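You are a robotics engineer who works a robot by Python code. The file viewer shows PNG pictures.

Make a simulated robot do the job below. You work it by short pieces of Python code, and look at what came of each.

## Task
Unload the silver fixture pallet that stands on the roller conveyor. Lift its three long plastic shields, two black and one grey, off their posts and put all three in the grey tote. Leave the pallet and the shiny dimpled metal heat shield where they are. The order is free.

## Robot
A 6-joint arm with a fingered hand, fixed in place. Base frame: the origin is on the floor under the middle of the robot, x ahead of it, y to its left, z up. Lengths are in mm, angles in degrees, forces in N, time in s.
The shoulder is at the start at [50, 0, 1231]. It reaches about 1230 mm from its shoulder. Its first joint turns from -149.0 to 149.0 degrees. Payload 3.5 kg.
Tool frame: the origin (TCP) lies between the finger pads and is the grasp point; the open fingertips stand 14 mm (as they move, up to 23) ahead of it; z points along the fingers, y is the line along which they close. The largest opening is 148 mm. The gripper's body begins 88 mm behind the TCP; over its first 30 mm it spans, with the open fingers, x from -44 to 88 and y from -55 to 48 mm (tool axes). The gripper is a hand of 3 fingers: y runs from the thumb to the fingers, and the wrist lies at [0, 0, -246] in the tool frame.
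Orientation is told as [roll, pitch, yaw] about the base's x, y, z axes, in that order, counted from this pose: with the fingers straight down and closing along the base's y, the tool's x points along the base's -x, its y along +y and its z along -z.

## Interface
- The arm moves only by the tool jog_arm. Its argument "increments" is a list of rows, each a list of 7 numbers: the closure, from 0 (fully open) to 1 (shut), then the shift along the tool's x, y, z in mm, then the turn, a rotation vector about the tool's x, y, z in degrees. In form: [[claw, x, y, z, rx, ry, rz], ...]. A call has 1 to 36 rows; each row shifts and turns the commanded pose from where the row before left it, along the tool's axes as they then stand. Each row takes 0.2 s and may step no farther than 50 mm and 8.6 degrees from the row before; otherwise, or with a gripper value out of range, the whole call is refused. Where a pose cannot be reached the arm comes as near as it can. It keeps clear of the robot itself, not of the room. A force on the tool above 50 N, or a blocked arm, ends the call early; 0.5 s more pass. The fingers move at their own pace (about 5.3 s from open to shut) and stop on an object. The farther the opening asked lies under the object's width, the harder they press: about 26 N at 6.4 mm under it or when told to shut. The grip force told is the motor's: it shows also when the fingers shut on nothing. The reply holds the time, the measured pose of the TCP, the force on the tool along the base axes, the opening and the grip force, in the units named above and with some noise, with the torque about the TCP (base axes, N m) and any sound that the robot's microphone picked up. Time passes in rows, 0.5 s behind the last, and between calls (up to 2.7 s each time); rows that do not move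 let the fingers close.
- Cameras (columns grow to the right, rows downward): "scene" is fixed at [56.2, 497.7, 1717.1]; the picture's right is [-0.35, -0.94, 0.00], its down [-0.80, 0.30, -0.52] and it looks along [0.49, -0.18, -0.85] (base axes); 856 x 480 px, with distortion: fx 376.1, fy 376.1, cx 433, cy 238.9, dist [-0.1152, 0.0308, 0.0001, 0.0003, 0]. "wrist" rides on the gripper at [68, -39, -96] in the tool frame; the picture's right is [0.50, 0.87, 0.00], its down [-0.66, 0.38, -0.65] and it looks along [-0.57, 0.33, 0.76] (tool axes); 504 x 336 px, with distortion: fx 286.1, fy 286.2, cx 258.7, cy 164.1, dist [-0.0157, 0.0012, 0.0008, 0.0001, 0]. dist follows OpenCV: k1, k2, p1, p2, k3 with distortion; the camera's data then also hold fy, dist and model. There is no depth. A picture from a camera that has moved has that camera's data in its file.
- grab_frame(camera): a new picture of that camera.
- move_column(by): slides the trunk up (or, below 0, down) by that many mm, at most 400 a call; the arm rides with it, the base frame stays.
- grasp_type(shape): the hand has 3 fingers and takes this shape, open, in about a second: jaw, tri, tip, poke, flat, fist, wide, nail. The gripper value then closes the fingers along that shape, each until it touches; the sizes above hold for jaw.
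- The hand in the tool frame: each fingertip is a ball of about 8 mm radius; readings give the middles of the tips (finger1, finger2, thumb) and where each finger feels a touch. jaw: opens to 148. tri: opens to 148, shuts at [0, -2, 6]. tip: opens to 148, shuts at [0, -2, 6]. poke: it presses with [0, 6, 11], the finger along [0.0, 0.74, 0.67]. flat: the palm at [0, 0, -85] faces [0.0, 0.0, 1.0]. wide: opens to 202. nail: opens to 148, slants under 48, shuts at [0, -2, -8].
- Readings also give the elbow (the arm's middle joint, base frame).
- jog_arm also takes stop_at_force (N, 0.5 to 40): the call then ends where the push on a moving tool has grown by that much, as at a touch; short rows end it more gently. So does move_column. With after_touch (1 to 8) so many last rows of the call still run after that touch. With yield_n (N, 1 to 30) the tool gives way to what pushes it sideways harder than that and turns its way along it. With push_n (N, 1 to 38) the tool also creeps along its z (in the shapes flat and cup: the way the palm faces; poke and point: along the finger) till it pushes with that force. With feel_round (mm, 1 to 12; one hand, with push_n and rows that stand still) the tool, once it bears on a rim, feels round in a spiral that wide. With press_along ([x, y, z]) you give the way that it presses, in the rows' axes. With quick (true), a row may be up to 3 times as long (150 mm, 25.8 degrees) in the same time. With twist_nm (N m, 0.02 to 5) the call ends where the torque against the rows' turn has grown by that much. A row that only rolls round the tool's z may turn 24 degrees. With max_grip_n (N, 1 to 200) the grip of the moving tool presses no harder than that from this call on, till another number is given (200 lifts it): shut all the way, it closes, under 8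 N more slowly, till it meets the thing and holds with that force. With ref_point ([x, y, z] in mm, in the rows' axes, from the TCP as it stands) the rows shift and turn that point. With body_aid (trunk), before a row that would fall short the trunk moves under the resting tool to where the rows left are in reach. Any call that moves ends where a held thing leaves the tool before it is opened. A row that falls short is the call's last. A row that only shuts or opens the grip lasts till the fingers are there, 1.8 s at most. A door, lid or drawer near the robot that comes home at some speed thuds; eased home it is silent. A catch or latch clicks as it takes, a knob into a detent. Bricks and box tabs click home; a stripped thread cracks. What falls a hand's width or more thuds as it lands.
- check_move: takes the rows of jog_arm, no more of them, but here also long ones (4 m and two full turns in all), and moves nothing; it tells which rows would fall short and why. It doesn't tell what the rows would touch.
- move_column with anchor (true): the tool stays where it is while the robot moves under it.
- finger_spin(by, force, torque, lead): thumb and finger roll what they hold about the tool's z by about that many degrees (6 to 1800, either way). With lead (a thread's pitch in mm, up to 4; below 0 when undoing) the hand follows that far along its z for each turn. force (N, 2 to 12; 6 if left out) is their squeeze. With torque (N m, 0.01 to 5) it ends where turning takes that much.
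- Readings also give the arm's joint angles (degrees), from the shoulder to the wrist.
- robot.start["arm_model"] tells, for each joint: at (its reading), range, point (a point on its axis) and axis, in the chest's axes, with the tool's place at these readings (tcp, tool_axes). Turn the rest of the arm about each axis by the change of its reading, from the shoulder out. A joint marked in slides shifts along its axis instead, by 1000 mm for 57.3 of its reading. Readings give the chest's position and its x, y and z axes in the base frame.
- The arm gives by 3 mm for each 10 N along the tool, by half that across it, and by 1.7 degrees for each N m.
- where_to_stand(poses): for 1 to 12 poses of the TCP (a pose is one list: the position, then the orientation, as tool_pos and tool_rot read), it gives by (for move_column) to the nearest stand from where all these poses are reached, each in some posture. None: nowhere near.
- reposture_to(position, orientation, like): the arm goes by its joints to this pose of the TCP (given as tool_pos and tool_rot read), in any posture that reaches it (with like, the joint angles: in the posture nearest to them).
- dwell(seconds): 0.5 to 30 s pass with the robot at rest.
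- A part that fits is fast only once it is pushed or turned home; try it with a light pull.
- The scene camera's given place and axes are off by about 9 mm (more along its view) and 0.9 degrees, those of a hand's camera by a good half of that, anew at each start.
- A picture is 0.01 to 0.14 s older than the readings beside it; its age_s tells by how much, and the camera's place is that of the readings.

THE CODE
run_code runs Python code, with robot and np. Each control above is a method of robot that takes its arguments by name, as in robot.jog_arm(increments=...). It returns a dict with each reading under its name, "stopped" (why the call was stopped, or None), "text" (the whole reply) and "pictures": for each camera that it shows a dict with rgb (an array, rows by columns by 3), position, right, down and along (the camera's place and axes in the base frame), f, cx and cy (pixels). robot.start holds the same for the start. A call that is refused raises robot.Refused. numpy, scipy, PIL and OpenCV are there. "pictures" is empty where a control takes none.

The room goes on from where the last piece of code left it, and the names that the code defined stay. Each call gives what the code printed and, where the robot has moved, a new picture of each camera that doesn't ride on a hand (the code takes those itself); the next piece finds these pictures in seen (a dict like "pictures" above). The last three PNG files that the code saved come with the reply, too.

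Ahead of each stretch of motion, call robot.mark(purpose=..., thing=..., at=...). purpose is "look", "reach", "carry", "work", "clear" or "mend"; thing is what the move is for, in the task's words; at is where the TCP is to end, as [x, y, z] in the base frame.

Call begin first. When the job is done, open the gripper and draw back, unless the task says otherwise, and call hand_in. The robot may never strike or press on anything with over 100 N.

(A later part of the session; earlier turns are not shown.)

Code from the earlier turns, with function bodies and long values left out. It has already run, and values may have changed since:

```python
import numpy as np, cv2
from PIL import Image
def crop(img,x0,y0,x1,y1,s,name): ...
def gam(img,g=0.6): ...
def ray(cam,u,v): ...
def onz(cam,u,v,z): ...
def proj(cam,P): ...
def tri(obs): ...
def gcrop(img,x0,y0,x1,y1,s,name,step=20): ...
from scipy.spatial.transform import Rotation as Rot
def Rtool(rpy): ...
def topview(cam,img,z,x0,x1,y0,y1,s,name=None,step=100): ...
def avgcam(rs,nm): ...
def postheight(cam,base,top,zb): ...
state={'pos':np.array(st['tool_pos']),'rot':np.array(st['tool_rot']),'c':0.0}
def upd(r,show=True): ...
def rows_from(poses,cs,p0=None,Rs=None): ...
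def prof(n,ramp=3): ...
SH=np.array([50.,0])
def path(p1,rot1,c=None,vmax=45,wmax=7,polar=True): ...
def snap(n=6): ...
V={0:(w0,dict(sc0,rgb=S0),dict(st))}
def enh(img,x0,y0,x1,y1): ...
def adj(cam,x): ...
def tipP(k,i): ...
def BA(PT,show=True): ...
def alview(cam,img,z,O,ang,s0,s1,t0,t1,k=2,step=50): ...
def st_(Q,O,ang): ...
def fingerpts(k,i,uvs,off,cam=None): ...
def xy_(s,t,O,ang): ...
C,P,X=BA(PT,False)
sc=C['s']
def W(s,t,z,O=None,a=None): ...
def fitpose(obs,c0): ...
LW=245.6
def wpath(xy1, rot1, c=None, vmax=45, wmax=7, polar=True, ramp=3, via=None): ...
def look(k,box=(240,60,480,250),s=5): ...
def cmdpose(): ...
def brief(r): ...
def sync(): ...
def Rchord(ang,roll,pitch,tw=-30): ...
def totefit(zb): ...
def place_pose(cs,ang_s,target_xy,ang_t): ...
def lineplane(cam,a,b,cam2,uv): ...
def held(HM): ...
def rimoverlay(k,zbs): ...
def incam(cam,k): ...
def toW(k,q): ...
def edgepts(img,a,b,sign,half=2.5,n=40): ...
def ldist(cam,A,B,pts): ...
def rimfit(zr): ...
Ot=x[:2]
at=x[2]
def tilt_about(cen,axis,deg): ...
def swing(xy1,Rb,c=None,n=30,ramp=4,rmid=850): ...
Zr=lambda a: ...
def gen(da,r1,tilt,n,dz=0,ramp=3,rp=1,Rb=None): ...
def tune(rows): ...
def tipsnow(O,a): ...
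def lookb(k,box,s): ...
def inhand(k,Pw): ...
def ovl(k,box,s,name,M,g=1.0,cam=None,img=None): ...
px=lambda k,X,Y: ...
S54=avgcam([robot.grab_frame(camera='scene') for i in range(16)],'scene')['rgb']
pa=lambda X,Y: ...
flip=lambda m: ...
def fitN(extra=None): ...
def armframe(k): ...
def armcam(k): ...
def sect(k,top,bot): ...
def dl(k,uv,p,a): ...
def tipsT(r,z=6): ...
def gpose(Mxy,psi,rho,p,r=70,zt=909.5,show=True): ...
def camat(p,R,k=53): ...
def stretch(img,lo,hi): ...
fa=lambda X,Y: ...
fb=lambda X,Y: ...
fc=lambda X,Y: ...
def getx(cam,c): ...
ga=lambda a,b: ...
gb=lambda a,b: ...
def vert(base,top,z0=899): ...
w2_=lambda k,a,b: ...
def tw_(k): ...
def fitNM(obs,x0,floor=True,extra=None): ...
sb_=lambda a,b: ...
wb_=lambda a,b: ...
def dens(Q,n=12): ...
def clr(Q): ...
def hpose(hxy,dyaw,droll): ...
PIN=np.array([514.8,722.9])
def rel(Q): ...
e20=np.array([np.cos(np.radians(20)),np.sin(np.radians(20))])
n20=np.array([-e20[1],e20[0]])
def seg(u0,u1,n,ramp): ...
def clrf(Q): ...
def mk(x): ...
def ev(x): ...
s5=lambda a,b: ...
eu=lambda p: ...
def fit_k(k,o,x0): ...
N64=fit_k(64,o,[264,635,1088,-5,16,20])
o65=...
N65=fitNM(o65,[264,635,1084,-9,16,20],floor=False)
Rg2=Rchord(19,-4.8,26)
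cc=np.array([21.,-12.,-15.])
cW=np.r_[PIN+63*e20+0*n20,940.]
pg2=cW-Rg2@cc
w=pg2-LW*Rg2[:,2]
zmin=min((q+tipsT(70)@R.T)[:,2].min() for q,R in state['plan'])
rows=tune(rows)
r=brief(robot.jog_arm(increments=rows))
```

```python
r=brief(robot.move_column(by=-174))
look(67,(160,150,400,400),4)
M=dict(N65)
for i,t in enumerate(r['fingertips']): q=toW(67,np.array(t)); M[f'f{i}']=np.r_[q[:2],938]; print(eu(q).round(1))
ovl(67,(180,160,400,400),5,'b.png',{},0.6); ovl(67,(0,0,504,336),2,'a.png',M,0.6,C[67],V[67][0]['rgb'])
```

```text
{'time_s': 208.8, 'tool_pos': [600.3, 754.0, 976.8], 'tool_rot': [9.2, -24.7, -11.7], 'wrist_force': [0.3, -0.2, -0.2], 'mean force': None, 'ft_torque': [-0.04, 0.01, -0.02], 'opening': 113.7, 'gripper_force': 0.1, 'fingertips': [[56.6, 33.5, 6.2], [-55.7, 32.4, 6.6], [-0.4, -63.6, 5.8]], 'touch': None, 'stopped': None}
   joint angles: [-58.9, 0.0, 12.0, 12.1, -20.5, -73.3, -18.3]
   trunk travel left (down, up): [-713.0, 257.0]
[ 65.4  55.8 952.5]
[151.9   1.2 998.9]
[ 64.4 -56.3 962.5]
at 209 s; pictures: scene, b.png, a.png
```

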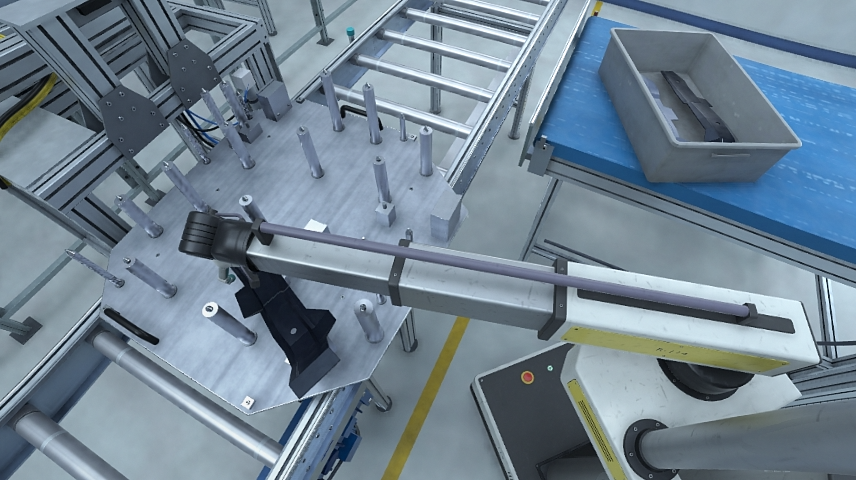

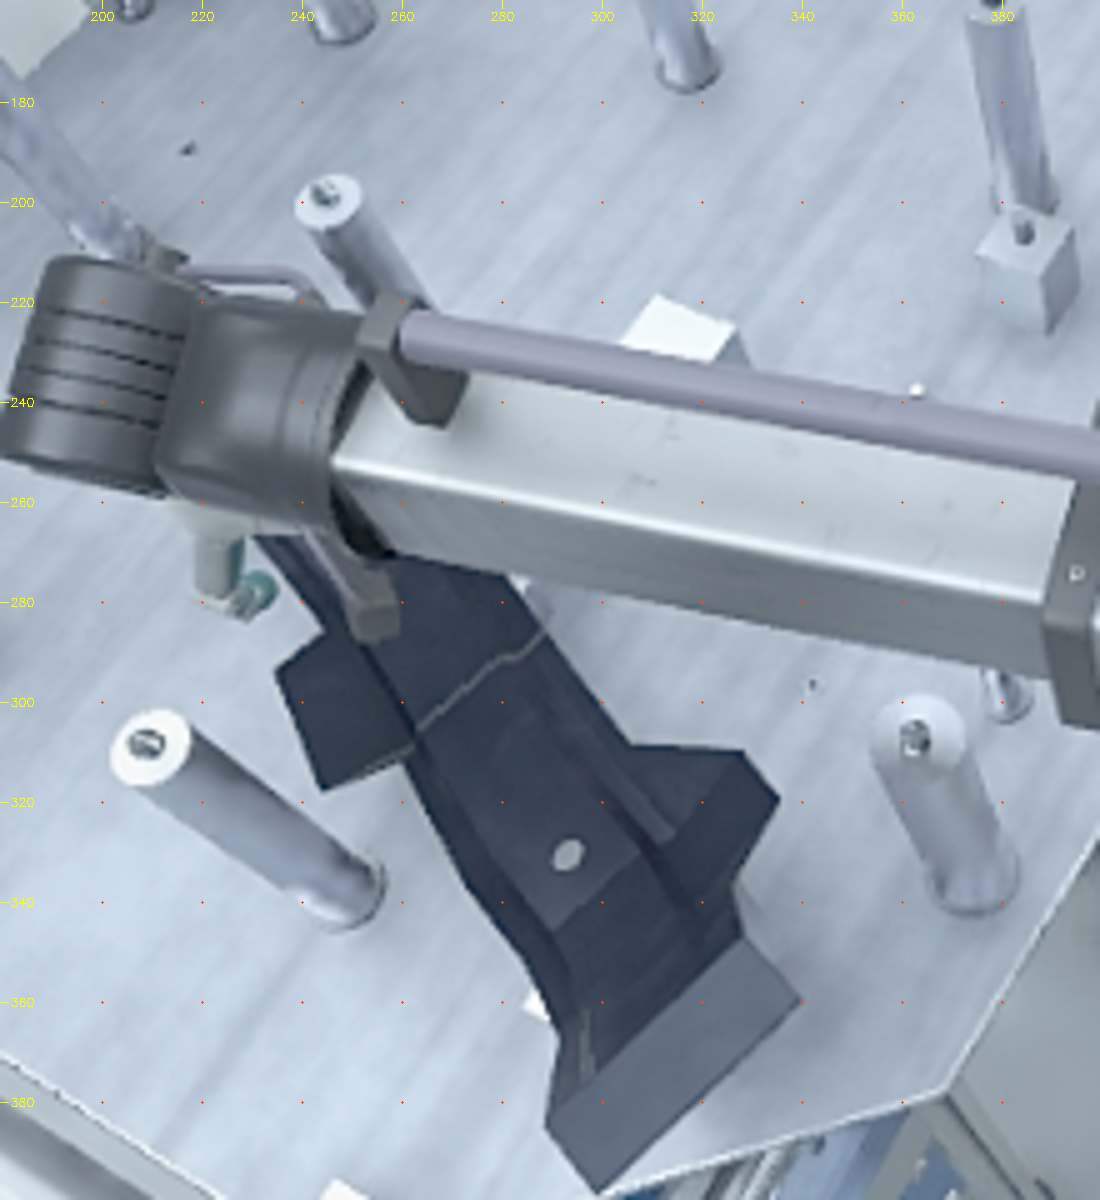

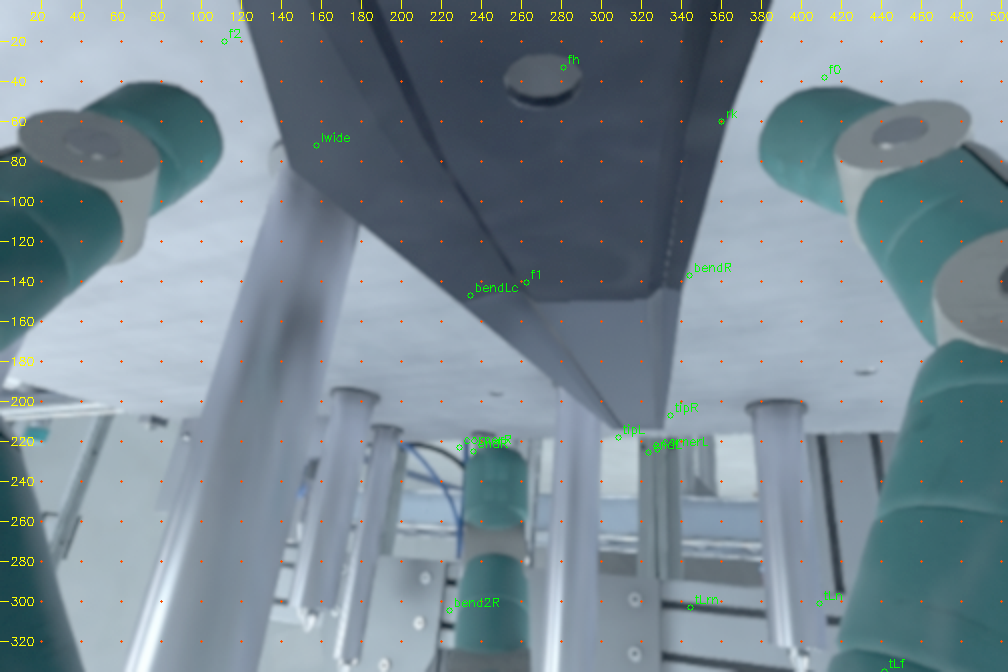

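```python
F={'fh':[w2_(67,543,80),(sc,*s5(359,545))],'lwide':[w2_(67,287,166),(sc,*s5(438,440))],'bendLc':[w2_(67,471,305),(sc,*s5(320,385))],'bendR':[w2_(67,683,290),(sc,*s5(208,483))],'tipR':[w2_(67,663,430),(sc,*s5(126,383))],'tipL':[w2_(67,620,432),(sc,*s5(157,359))]}
N67={}
for n,o in F.items():
    N67[n],e=tri(o); print(n,eu(N67[n]).round(1),e,eu(N65[n]).round())
for z in (938,942,946): print('left',[eu(onz(*w2_(67,*p),z)).round(1).tolist() for p in((244,2),(262,70))])
for z in (933,937,941): print('right',[eu(onz(*w2_(67,*p),z)).round(1).tolist() for p in((773,2),(745,85))])
```

```text
fh [ 49.7   5.5 959.8] [0.0, 0.0] [ 63.   8. 942.]
lwide [ 84.3 -48.8 950.3] [0.4, 0.4] [ 91. -47. 939.]
bendLc [154.3 -16.3 946.2] [0.4, 0.4] [159. -17. 941.]
bendR [143.3  50.5 941. ] [1.1, 1.1] [151.  54. 931.]
tipR [197.6  56.  970.6] [1.3, 1.3] [203.  59. 964.]
tipL [198.3  39.1 972.7] [0.1, 0.1] [200.  39. 974.]
left [[56.0, -48.6, 938.0], [70.9, -51.7, 938.0]]
left [[52.9, -46.0, 942.0], [67.2, -49.0, 942.0]]
left [[49.9, -43.4, 946.0], [63.4, -46.2, 946.0]]
right [[54.9, 42.9, 933.0], [72.7, 44.3, 933.0]]
right [[52.0, 41.5, 937.0], [69.1, 42.8, 937.0]]
right [[49.2, 40.0, 941.0], [65.5, 41.2, 941.0]]
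at 209 s; pictures: none, as the robot has not moved
```

```python
r=brief(robot.move_column(by=-37,stop_at_force=2.5))
look(68,(160,150,400,400),4)
for i,t in enumerate(r['fingertips']): print(eu(toW(68,np.array(t))).round(1))
ovl(68,(180,160,400,400),5,'b.png',N65,0.6); ovl(68,(0,0,504,336),2,'a.png',{n:N65[n] for n in N67},0.6,C[68],V[68][0]['rgb'])
```

```text
{'time_s': 211.9, 'tool_pos': [600.9, 754.2, 940.9], 'tool_rot': [9.1, -24.6, -11.8], 'wrist_force': [0.1, 0.5, -0.3], 'mean force': None, 'ft_torque': [0.01, -0.02, 0.01], 'opening': 113.7, 'gripper_force': 0.0, 'fingertips': [[56.6, 33.5, 6.2], [-55.7, 32.4, 6.6], [-0.4, -63.6, 5.8]], 'touch': None, 'stopped': None}
   joint angles: [-58.9, 0.0, 12.0, 12.1, -20.4, -73.4, -18.3]
   trunk travel left (down, up): [-676.0, 294.0]
[ 66.1  55.8 916.6]
[152.6   1.  962.8]
[ 64.9 -56.3 926.7]
at 212 s; pictures: scene, b.png, a.png
```

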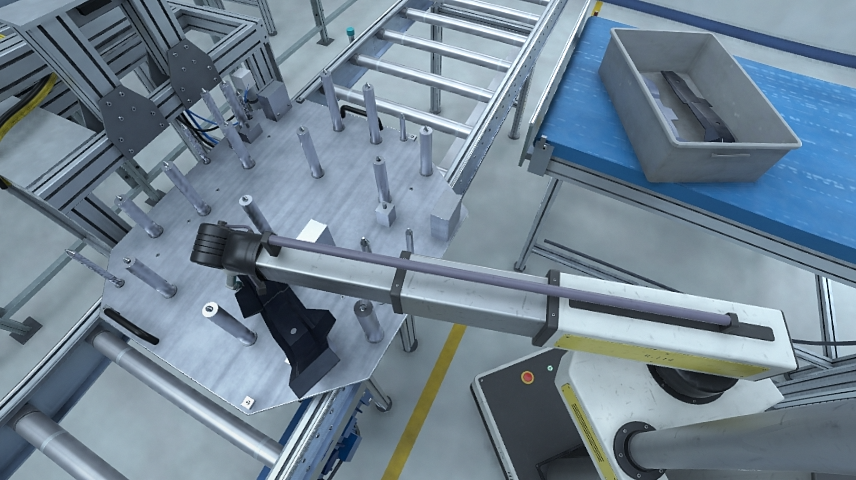

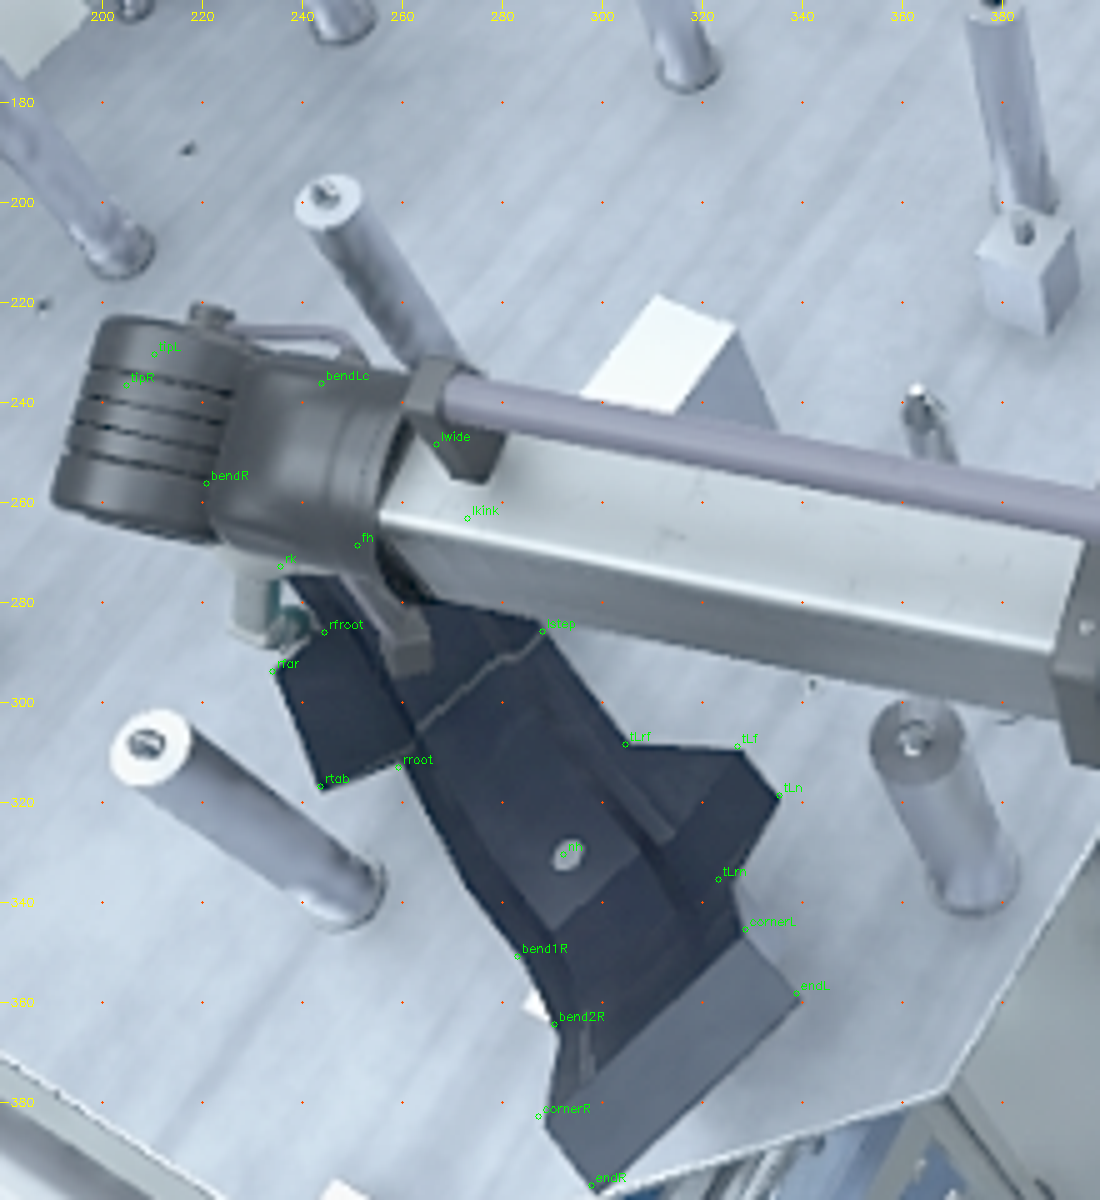

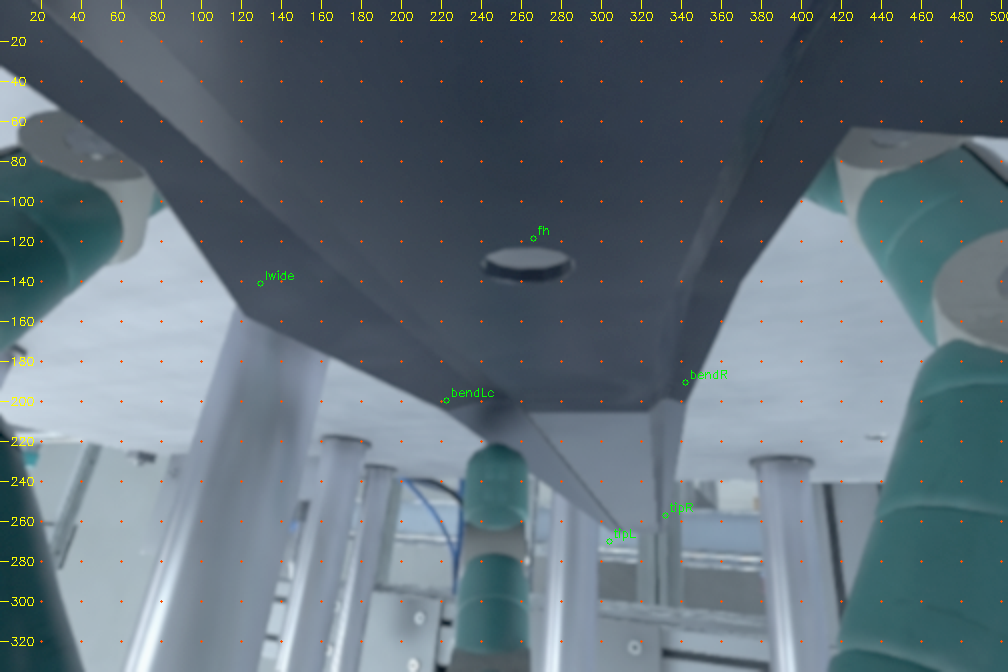

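```python
state['c']=0.80
r=brief(robot.jog_arm(increments=[[0.80,0,0,0,0,0,0]],max_grip_n=17))
look(69,(160,150,400,400),4); tw_(69)
ovl(69,(180,160,400,400),5,'b.png',N65,0.6); ovl(69,(0,0,504,336),2,'a.png',{},0.6,C[69],V[69][0]['rgb'])
```

```text
{'time_s': 213.8, 'tool_pos': [601.2, 754.6, 941.0], 'tool_rot': [9.5, -25.2, -12.0], 'wrist_force': [-0.4, 0.1, 0.2], 'mean force': [0.08, -0.09, -0.15], 'ft_torque': [0.05, -0.28, -0.04], 'opening': 65.9, 'gripper_force': 16.6, 'fingertips': [[34.0, 25.2, 3.4], [-23.0, 8.2, 1.9], [0.0, -43.3, 4.8]], 'touch': [[44.1, 27.7, -17.6], [-19.4, 10.6, 11.5], [2.4, -45.4, -16.5]], 'stopped': None}
   joint angles: [-59.0, 0.0, 11.9, 12.0, -21.0, -73.0, -18.0]
   trunk travel left (down, up): [-676.0, 294.0]
tips [[576.1, 785.9, 927.3], [623.5, 758.4, 950.3], [597.4, 712.6, 930.2]] touch [[558.1, 788.7, 942.1], [624.9, 762.2, 940.6], [585.5, 709.4, 947.9]]
at 214 s; pictures: scene, b.png, a.png
```

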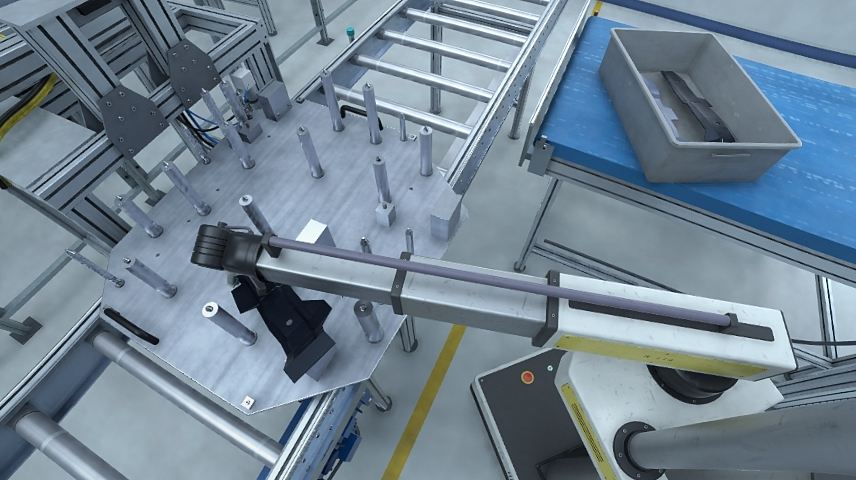

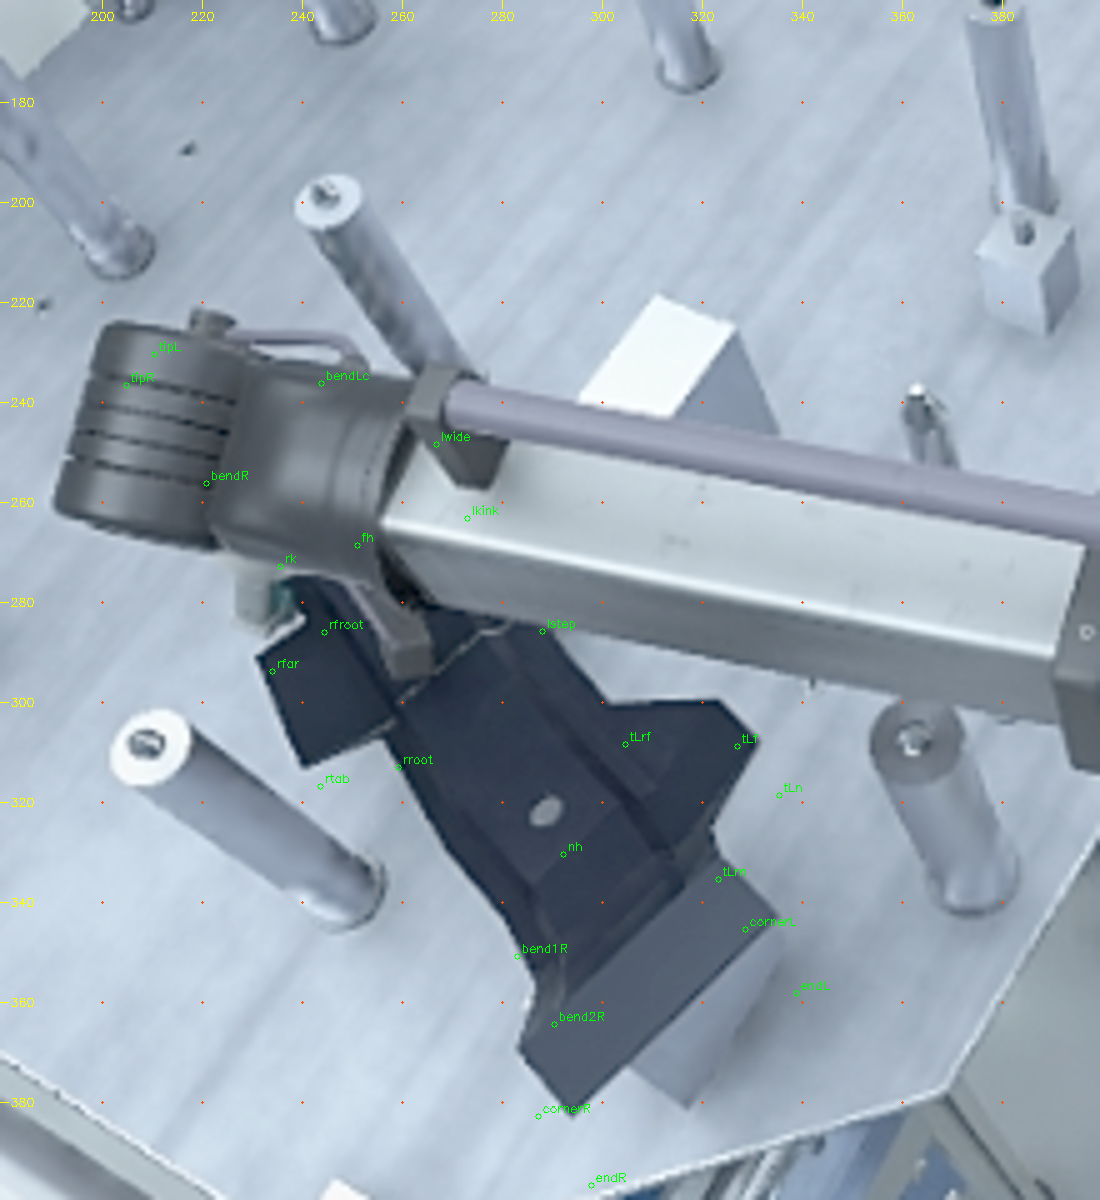

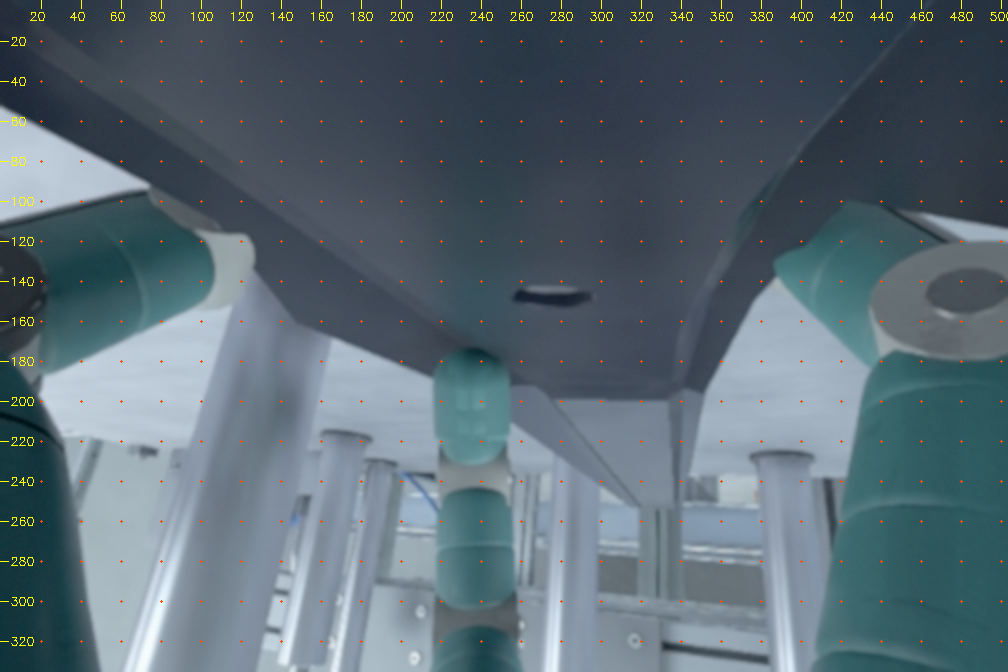

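```python
tgt=xy_(120,40,Ot,at)
robot.mark(purpose='carry',thing='narrow black plastic shield',at=[float(tgt[0]),float(tgt[1]),960.])
r=brief(robot.move_column(by=30))
t=r.get('touch')
if t and all(t) and max(t[0][2],t[2][2])<-10 and r['gripper_force']>13 and not r['stopped']:
    r=brief(robot.move_column(by=215))
look(70,(160,150,400,400),4); tw_(70)
ovl(70,(140,160,380,400),5,'b.png',{},0.6); ovl(70,(0,0,504,336),2,'a.png',{},0.6,C[70],V[70][0]['rgb'])
```

```text
{'time_s': 214.8, 'tool_pos': [600.9, 754.9, 971.2], 'tool_rot': [9.4, -24.8, -11.9], 'wrist_force': [-0.2, 0.6, -1.2], 'mean force': None, 'ft_torque': [0.12, -0.23, -0.01], 'opening': 66.3, 'gripper_force': 17.1, 'fingertips': [[39.6, 21.0, 4.1], [-22.4, 12.1, 2.9], [0.7, -42.4, 5.4]], 'touch': [[47.5, 25.9, -16.3], [-18.1, 14.9, 11.5], [3.0, -44.9, -17.0]], 'stopped': None}
   joint angles: [-59.0, 0.0, 12.0, 12.0, -20.8, -73.2, -18.1]
   trunk travel left (down, up): [-706.0, 264.0]
{'time_s': 217.8, 'tool_pos': [601.5, 754.7, 1186.9], 'tool_rot': [9.2, -24.8, -11.8], 'wrist_force': [0.0, -0.5, -2.0], 'mean force': None, 'ft_torque': [0.07, -0.22, -0.02], 'opening': 66.2, 'gripper_force': 17.5, 'fingertips': [[38.0, 21.8, 4.3], [-23.3, 13.8, 3.0], [0.7, -42.4, 5.4]], 'touch': [[47.4, 26.9, -18.5], [-18.4, 16.6, 11.9], [2.8, -45.1, -16.2]], 'stopped': None}
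   joint angles: [-59.0, 0.0, 12.0, 12.1, -20.7, -73.3, -18.2]
   trunk travel left (down, up): [-921.0, 49.0]
tips [[572.6, 783.4, 1170.3], [625.4, 764.1, 1196.0], [597.5, 713.7, 1175.6]] touch [[554.9, 788.5, 1187.5], [625.3, 768.4, 1186.4], [585.8, 709.9, 1193.7]]
at 218 s; pictures: scene, b.png, a.png
```

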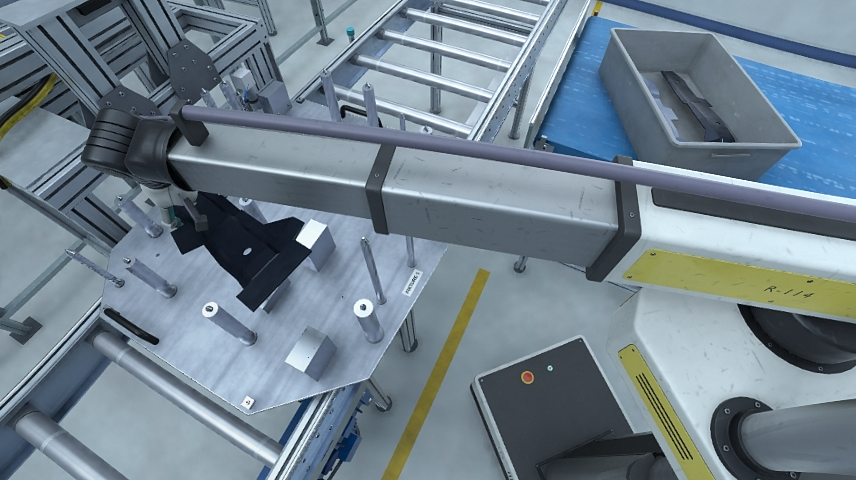

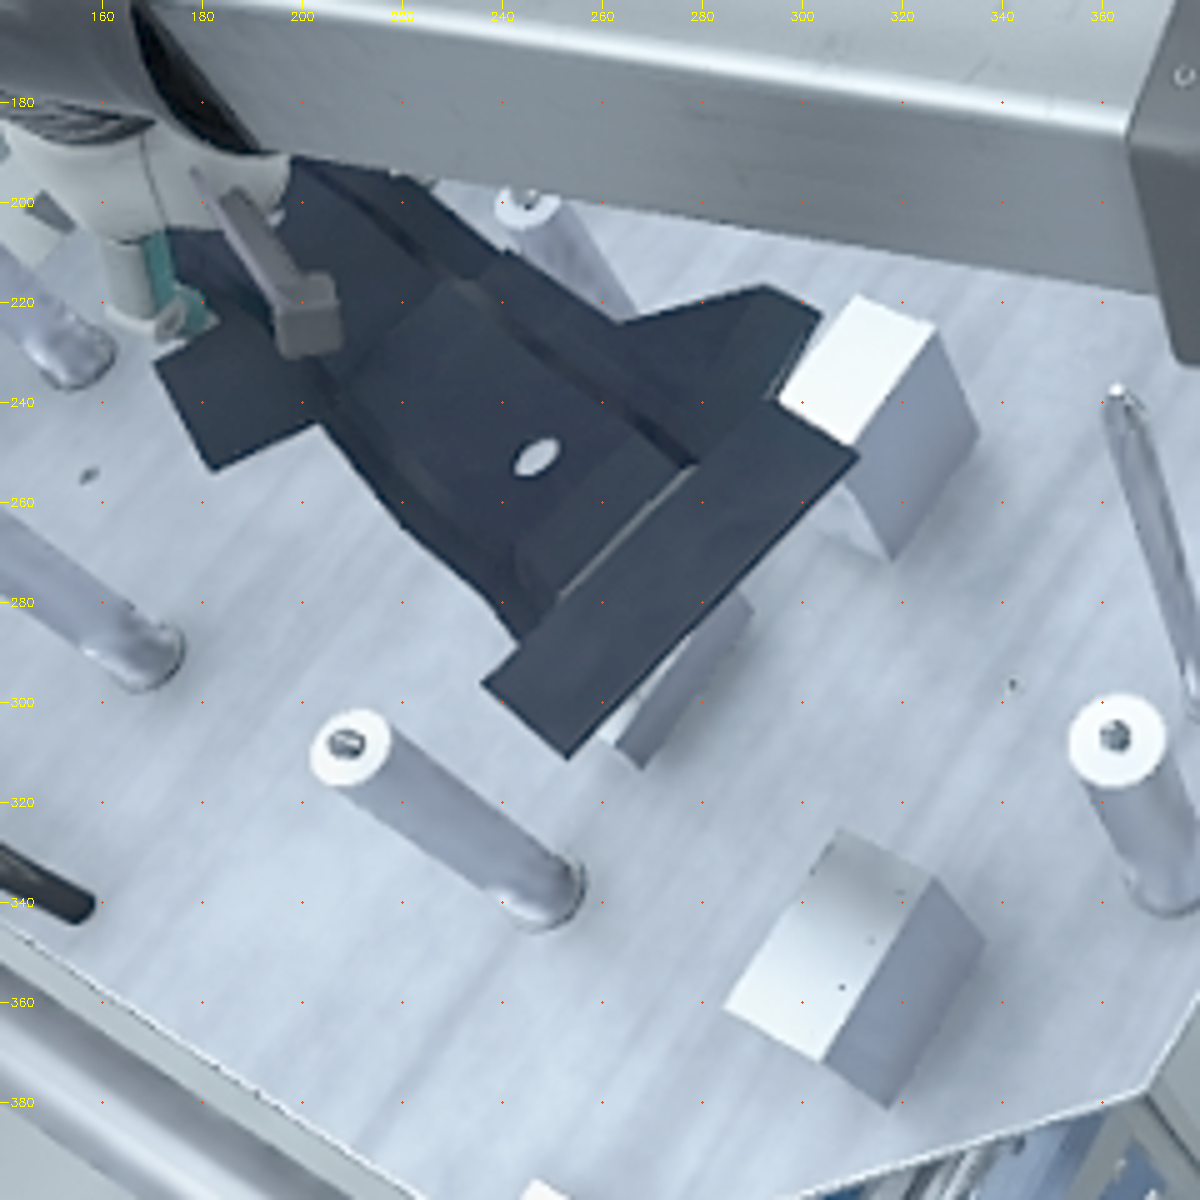

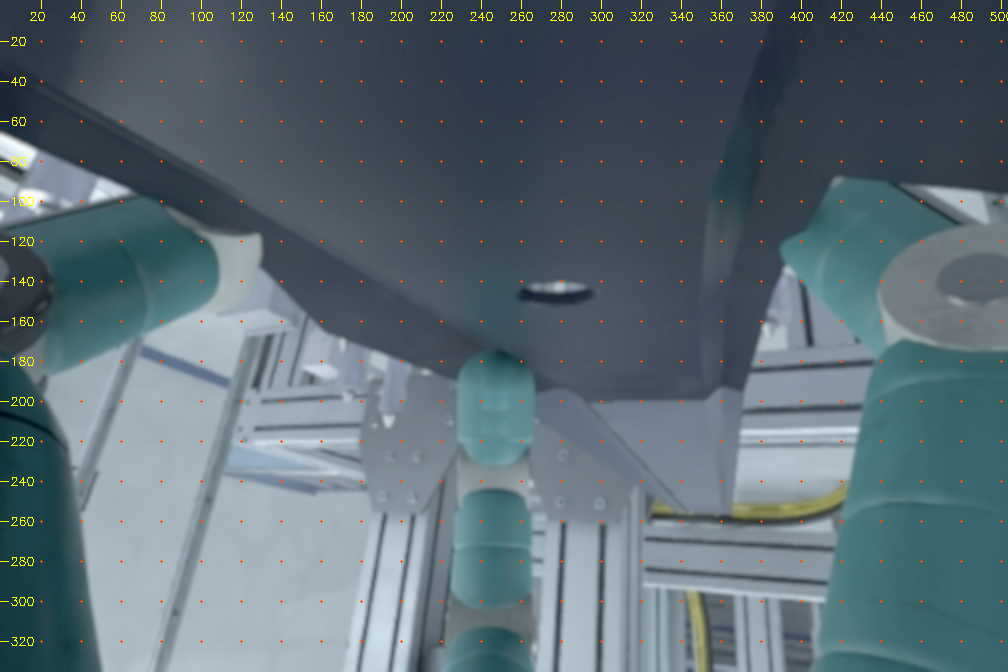

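```python
s6=lambda a,b:(140+a/5-.5,160+b/5-.5)
o70=[('fh',C[70],wb_(556,291),3),('lwide',C[70],wb_(326,331),4),('bendR',C[70],wb_(746,390),3),('tipR',C[70],wb_(735,513),3),('tipL',C[70],wb_(688,514),4),('rfroot',C[70],wb_(835,176),5),
('nh',sc,s6(537,457),1),('rfar',sc,s6(153,364),1),('rtab',sc,s6(215,473),1),('rfroot',sc,s6(222,319),1),('tLf',sc,s6(765,284),1),('tLn',sc,s6(824,314),1),('tLrf',sc,s6(621,323),1),('endL',sc,s6(860,456),1),('endR',sc,s6(568,761),1),('cornerR',sc,s6(480,683),1)]
N70=fitNM(o70,[290,630,1340,-9,19,28],floor=False)
for k,v in N70.items(): print(k,v.round())
print(rel(N70))
# where the other two lie
im=(255*(S54/255.)**0.7).astype(np.uint8)
Image.fromarray(np.vstack([alview(sc,im,z,Ot,at,-320,320,-220,220,1.5) for z in(915,945)])).save('a.png')
```

```text
[ 300.3  597.1 1346.2   -8.7   17.6   33.7] [ 1.   0.6  0.4 -0.  -0.1 -0.   0.   0.5 -1.2  3.5 -0.1 -2.1  0.3  0.7
  0.9 -0.3 -0.4 -2.7  1.6  0.3  0.  -0.   0.  -0.2 -0.5  1.4 -0.5 -0.5
 -0.4 -0.7  0.9  0.7]
yaw,pitch,roll [33.5 19.1 -3.3]
endR [ 250.  616. 1351.]
cornerR [ 276.  634. 1344.]
bend2R [ 321.  647. 1278.]
bend1R [ 354.  666. 1258.]
rroot [ 454.  726. 1222.]
rtab [ 448.  756. 1230.]
rfar [ 516.  790. 1203.]
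rfroot [ 538.  773. 1188.]
rk [ 580.  799. 1179.]
bendR [ 634.  840. 1177.]
tipR [ 678.  869. 1206.]
tipL [ 686.  851. 1217.]
bendLc [ 675.  781. 1185.]
lwide [ 629.  723. 1186.]
lkink [ 582.  706. 1193.]
lstep [ 506.  664. 1219.]
tLrf [ 436.  622. 1249.]
tLf [ 418.  572. 1273.]
tLn [ 390.  555. 1289.]
tLrn [ 363.  581. 1285.]
cornerL [ 325.  560. 1348.]
endL [ 299.  544. 1355.]
nh [ 391.  646. 1259.]
fh [ 578.  758. 1191.]
(np.float64(30.8), 152, np.float64(-2.2))
at 218 s; pictures: a.png
```

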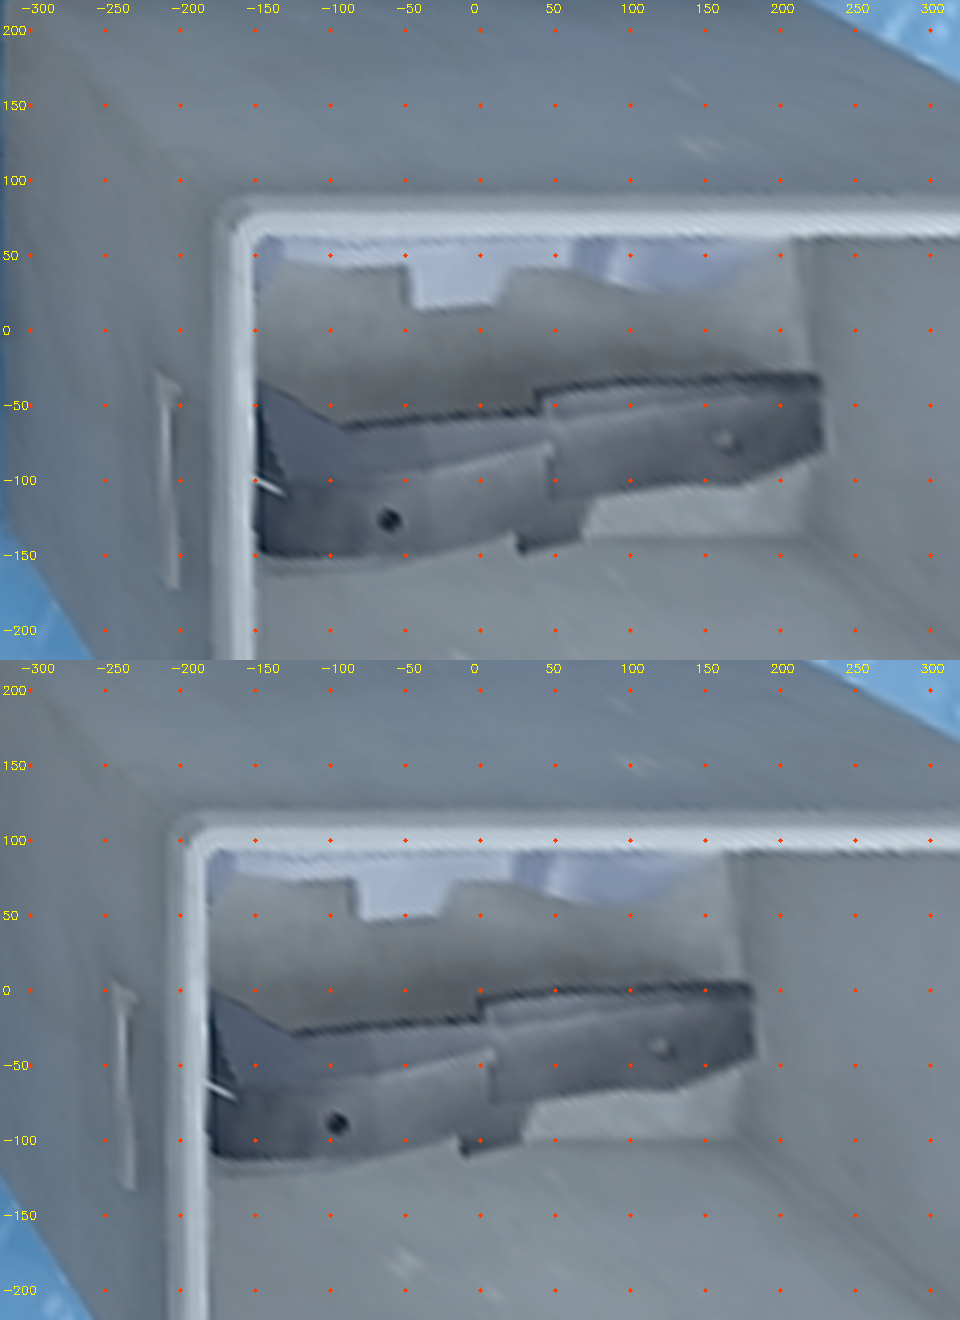

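```python
sync(); NH={k:inhand(70,v) for k,v in N70.items()}; Rn=Rtool(V[70][2]['tool_rot'])
Rs=Rot.from_rotvec(np.radians([-8.7,17.6,33.7])).as_matrix()
Rst=Rot.from_euler('ZYX',[at+2.6,-2,0],degrees=True).as_matrix()
Rp=Rst@Rs.T@Rn
Q=np.array([st_(np.r_[Ot,0]+Rp@v,Ot,at) for v in NH.values()]); names=list(NH)
s_off=-8-(Q[:,0].min()+Q[:,0].max())/2; t_off=86-Q[names.index('nh'),1]
pp_=xy_(s_off,t_off,Ot,at); print(pp_,s_off,t_off,np.ptp(Q[:,0]))
rows=swing(pp_,Rp,n=36,ramp=4,rmid=740)
for i in list(range(0,16,2))+[20,25,30,35]:
    p,R=state['plan'][i]; D=dens({k:p+R@v for k,v in NH.items()}); w=p-LW*R[:,2]
    e=(w[:2]-SH)/np.linalg.norm(w[:2]-SH); lat=np.abs((D[:,:2]-SH)@[-e[1],e[0]]); rad=(D[:,:2]-SH)@e; m=(lat<50)&(rad<np.linalg.norm(w[:2]-SH))
    m4=np.linalg.norm(D[:,:2]-[412,484],axis=1)<60
    print(i,p.round(),'low',D[:,2].min().round(),'arm gap',(w[2]-42-D[m,2].max()).round() if m.any() else None,'t4',D[m4,2].min().round() if m4.any() else None,'rmin',np.linalg.norm(D[:,:2]-SH,axis=1).min().round())
for k,v in NH.items(): print(k,st_(p+R@v,Ot,at).round())
print([st_(p+R@np.array(t),Ot,at).round() for t in V[70][2]['fingertips']],st_(p+R@np.array([68,-39,-96]),Ot,at).round(),st_(w,Ot,at).round())
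print(robot.check_move(increments=rows)['text'][:300])
```

```text
[ 882.93 -618.56] 140.90765211941675 70.91868248331113 515.6057946678524
r 859.5403969657435 865.0619326693829 step 51.00937545196961 1.7029706397938869
0 [ 607.  747. 1186.] low 1176.0 arm gap 28.0 t4 None rmin 595.0
2 [ 638.  709. 1187.] low 1178.0 arm gap 19.0 t4 1271.0 rmin 579.0
4 [ 690.  641. 1189.] low 1182.0 arm gap 20.0 t4 1277.0 rmin 553.0
6 [ 741.  564. 1191.] low 1185.0 arm gap 26.0 t4 1258.0 rmin 528.0
8 [ 786.  486. 1193.] low 1187.0 arm gap 32.0 t4 None rmin 509.0
10 [ 824.  406. 1195.] low 1190.0 arm gap 38.0 t4 None rmin 495.0
12 [ 857.  326. 1198.] low 1193.0 arm gap 44.0 t4 None rmin 486.0
14 [ 885.  245. 1200.] low 1197.0 arm gap 50.0 t4 None rmin 482.0
20 [ 940.   -6. 1210.] low 1204.0 arm gap 67.0 t4 None rmin 492.0
25 [ 952. -229. 1219.] low 1210.0 arm gap 80.0 t4 None rmin 524.0
30 [ 924. -468. 1228.] low 1215.0 arm gap 93.0 t4 None rmin 586.0
35 [ 883. -619. 1235.] low 1213.0 arm gap 100.0 t4 None rmin 638.0
endR [-266.  129. 1259.]
cornerR [-235.  130. 1264.]
bend2R [-169.  122. 1218.]
bend1R [-126.  122. 1213.]
rroot [  -4.  123. 1220.]
rtab [   2.  151. 1234.]
rfar [  84.  145. 1235.]
rfroot [  99.  120. 1223.]
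rk [ 148.  121. 1232.]
bendR [ 211.  127. 1254.]
tipR [ 250.  126. 1301.]
tipL [ 244.  105. 1308.]
bendLc [ 213.   55. 1259.]
lwide [ 148.   29. 1233.]
lkink [ 100.   39. 1223.]
lstep [  10.   42. 1217.]
tLrf [ -77.   42. 1216.]
tLf [-124.    8. 1221.]
tLn [-160.    7. 1224.]
tLrn [-169.   44. 1219.]
cornerL [-231.   42. 1263.]
endL [-262.   42. 1258.]
nh [-106.   86. 1219.]
fh [ 122.   86. 1233.]
[array([ 137.,  112., 1218.]), array([ 161.,   66., 1252.]), array([ 122.,   39., 1213.])] [  20.   97. 1246.] [ -33.   98. 1406.]
every row is in reach
fingertips at the last pose, as now bent (base frame): [[892.0, -578.0, 1218.0], [901.0, -630.0, 1251.0], [856.0, -643.0, 1213.0]]
at 218 s; pictures: scene
```

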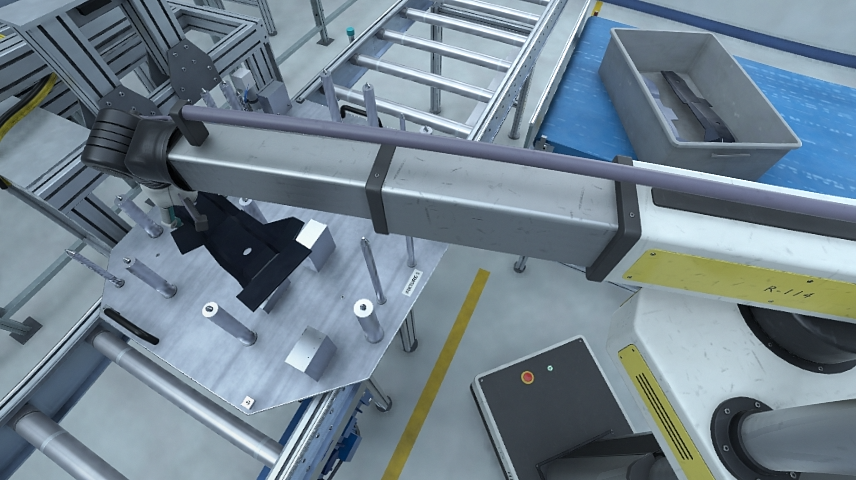

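```python
Ra=Rtool(state['rot']); wa=state['pos']-LW*Ra[:,2]; pp_=xy_(s_off+2,t_off,Ot,at); wb=np.r_[pp_-LW*Rp[:2,2],wa[2]]
Zr=lambda d:Rot.from_euler('z',d,degrees=True).as_matrix(); dy=at+2.6-33.5
tv=Rot.from_matrix(Zr(-dy)@Rp@Ra.T).as_rotvec()
a0=np.arctan2(*(wa[:2]-SH)[::-1]);a1=np.arctan2(*(wb[:2]-SH)[::-1]); co=np.polyfit([0,.5,1],[np.linalg.norm(wa[:2]-SH),735,np.linalg.norm(wb[:2]-SH)],2)
def pose_t(t):
    a=a0+(a1-a0)*t; rr=np.polyval(co,t); R=Zr(dy*t)@Rot.from_rotvec(tv*(1-(1-t)**1.6)).as_matrix()@Ra
    return np.array([SH[0]+rr*np.cos(a),rr*np.sin(a),wa[2]])+LW*R[:,2],R
tt=np.linspace(0,1,400); L_=np.r_[0,np.cumsum(np.linalg.norm(np.diff([pose_t(t)[0] for t in tt],axis=0),axis=1))]
poses=[pose_t(min(1,t)) for t in np.interp(prof(36,4)*L_[-1],L_,tt)]; state['plan']=poses; rows=rows_from(poses,[state['c']]*36)
st=np.linalg.norm(np.array(rows)[:,1:4],axis=1).max(); gaps=[];t4=[]
for p,R in poses:
    D=dens({k:p+R@v for k,v in NH.items()}); w=p-LW*R[:,2]; e=(w[:2]-SH)/np.linalg.norm(w[:2]-SH)
    m=(np.abs((D[:,:2]-SH)@[-e[1],e[0]])<50)&((D[:,:2]-SH)@e<np.linalg.norm(w[:2]-SH)); m4=np.linalg.norm(D[:,:2]-[412,484],axis=1)<60
    gaps.append(w[2]-42-D[m,2].max()); t4.append(D[m4,2].min() if m4.any() else 9999)
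print(st,min(gaps),min(t4)); assert st<49 and min(gaps)>18 and min(t4)>1200
rows=tune(rows)
robot.mark(purpose='carry',thing='narrow black plastic shield',at=[float(pp_[0]),float(pp_[1]),958.])
r=brief(robot.jog_arm(increments=rows))
if np.linalg.norm(np.array(r['tool_pos'])[:2]-pp_)>8 and r['gripper_force']>10 and r.get('touch') and all(r['touch']):
    sync(); rows=wpath(pp_,Rp,vmax=40,ramp=4)
    if len(rows)>10: rows=tune(rows)
    r=brief(robot.jog_arm(increments=rows))
look(71,(540,0,856,240),4); tw_(71)
ovl(71,(600,0,856,190),5,'b.png',{k:toW(71,v) for k,v in NH.items()},0.7)
```

```text
46.02231164337576 21.079854028058435 1252.5376612824612
...........
...........
........###
###########
#########..
#########..
#######....
####.......
##......... -0.3670489985238419 -1.5
{'time_s': 219.1, 'tool_pos': [676.1, 664.5, 1189.2], 'tool_rot': [11.3, -26.2, -16.4], 'wrist_force': [0.4, -0.9, -0.2], 'mean force': None, 'ft_torque': [0.04, 0.02, 0.01], 'opening': 30.8, 'gripper_force': 0.0, 'fingertips': [[16.2, 10.1, 4.3], [-16.8, 9.6, 4.0], [0.0, -25.6, 4.8]], 'touch': None, 'stopped': 'stopped in row 5: the held thing left the tool; the commanded pose is now the measured one'}
   joint angles: [-51.8, 0.0, 11.0, 11.1, -20.4, -69.9, -21.0]
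   trunk travel left (down, up): [-921.0, 49.0]
   heard: thud
   stopped in row 5: the held thing left the tool; the commanded pose is now the measured one
tips [[666.1, 678.6, 1180.0], [694.3, 669.8, 1194.8], [673.4, 640.1, 1180.5]] touch []
at 219 s; pictures: scene, a.png, b.png
```

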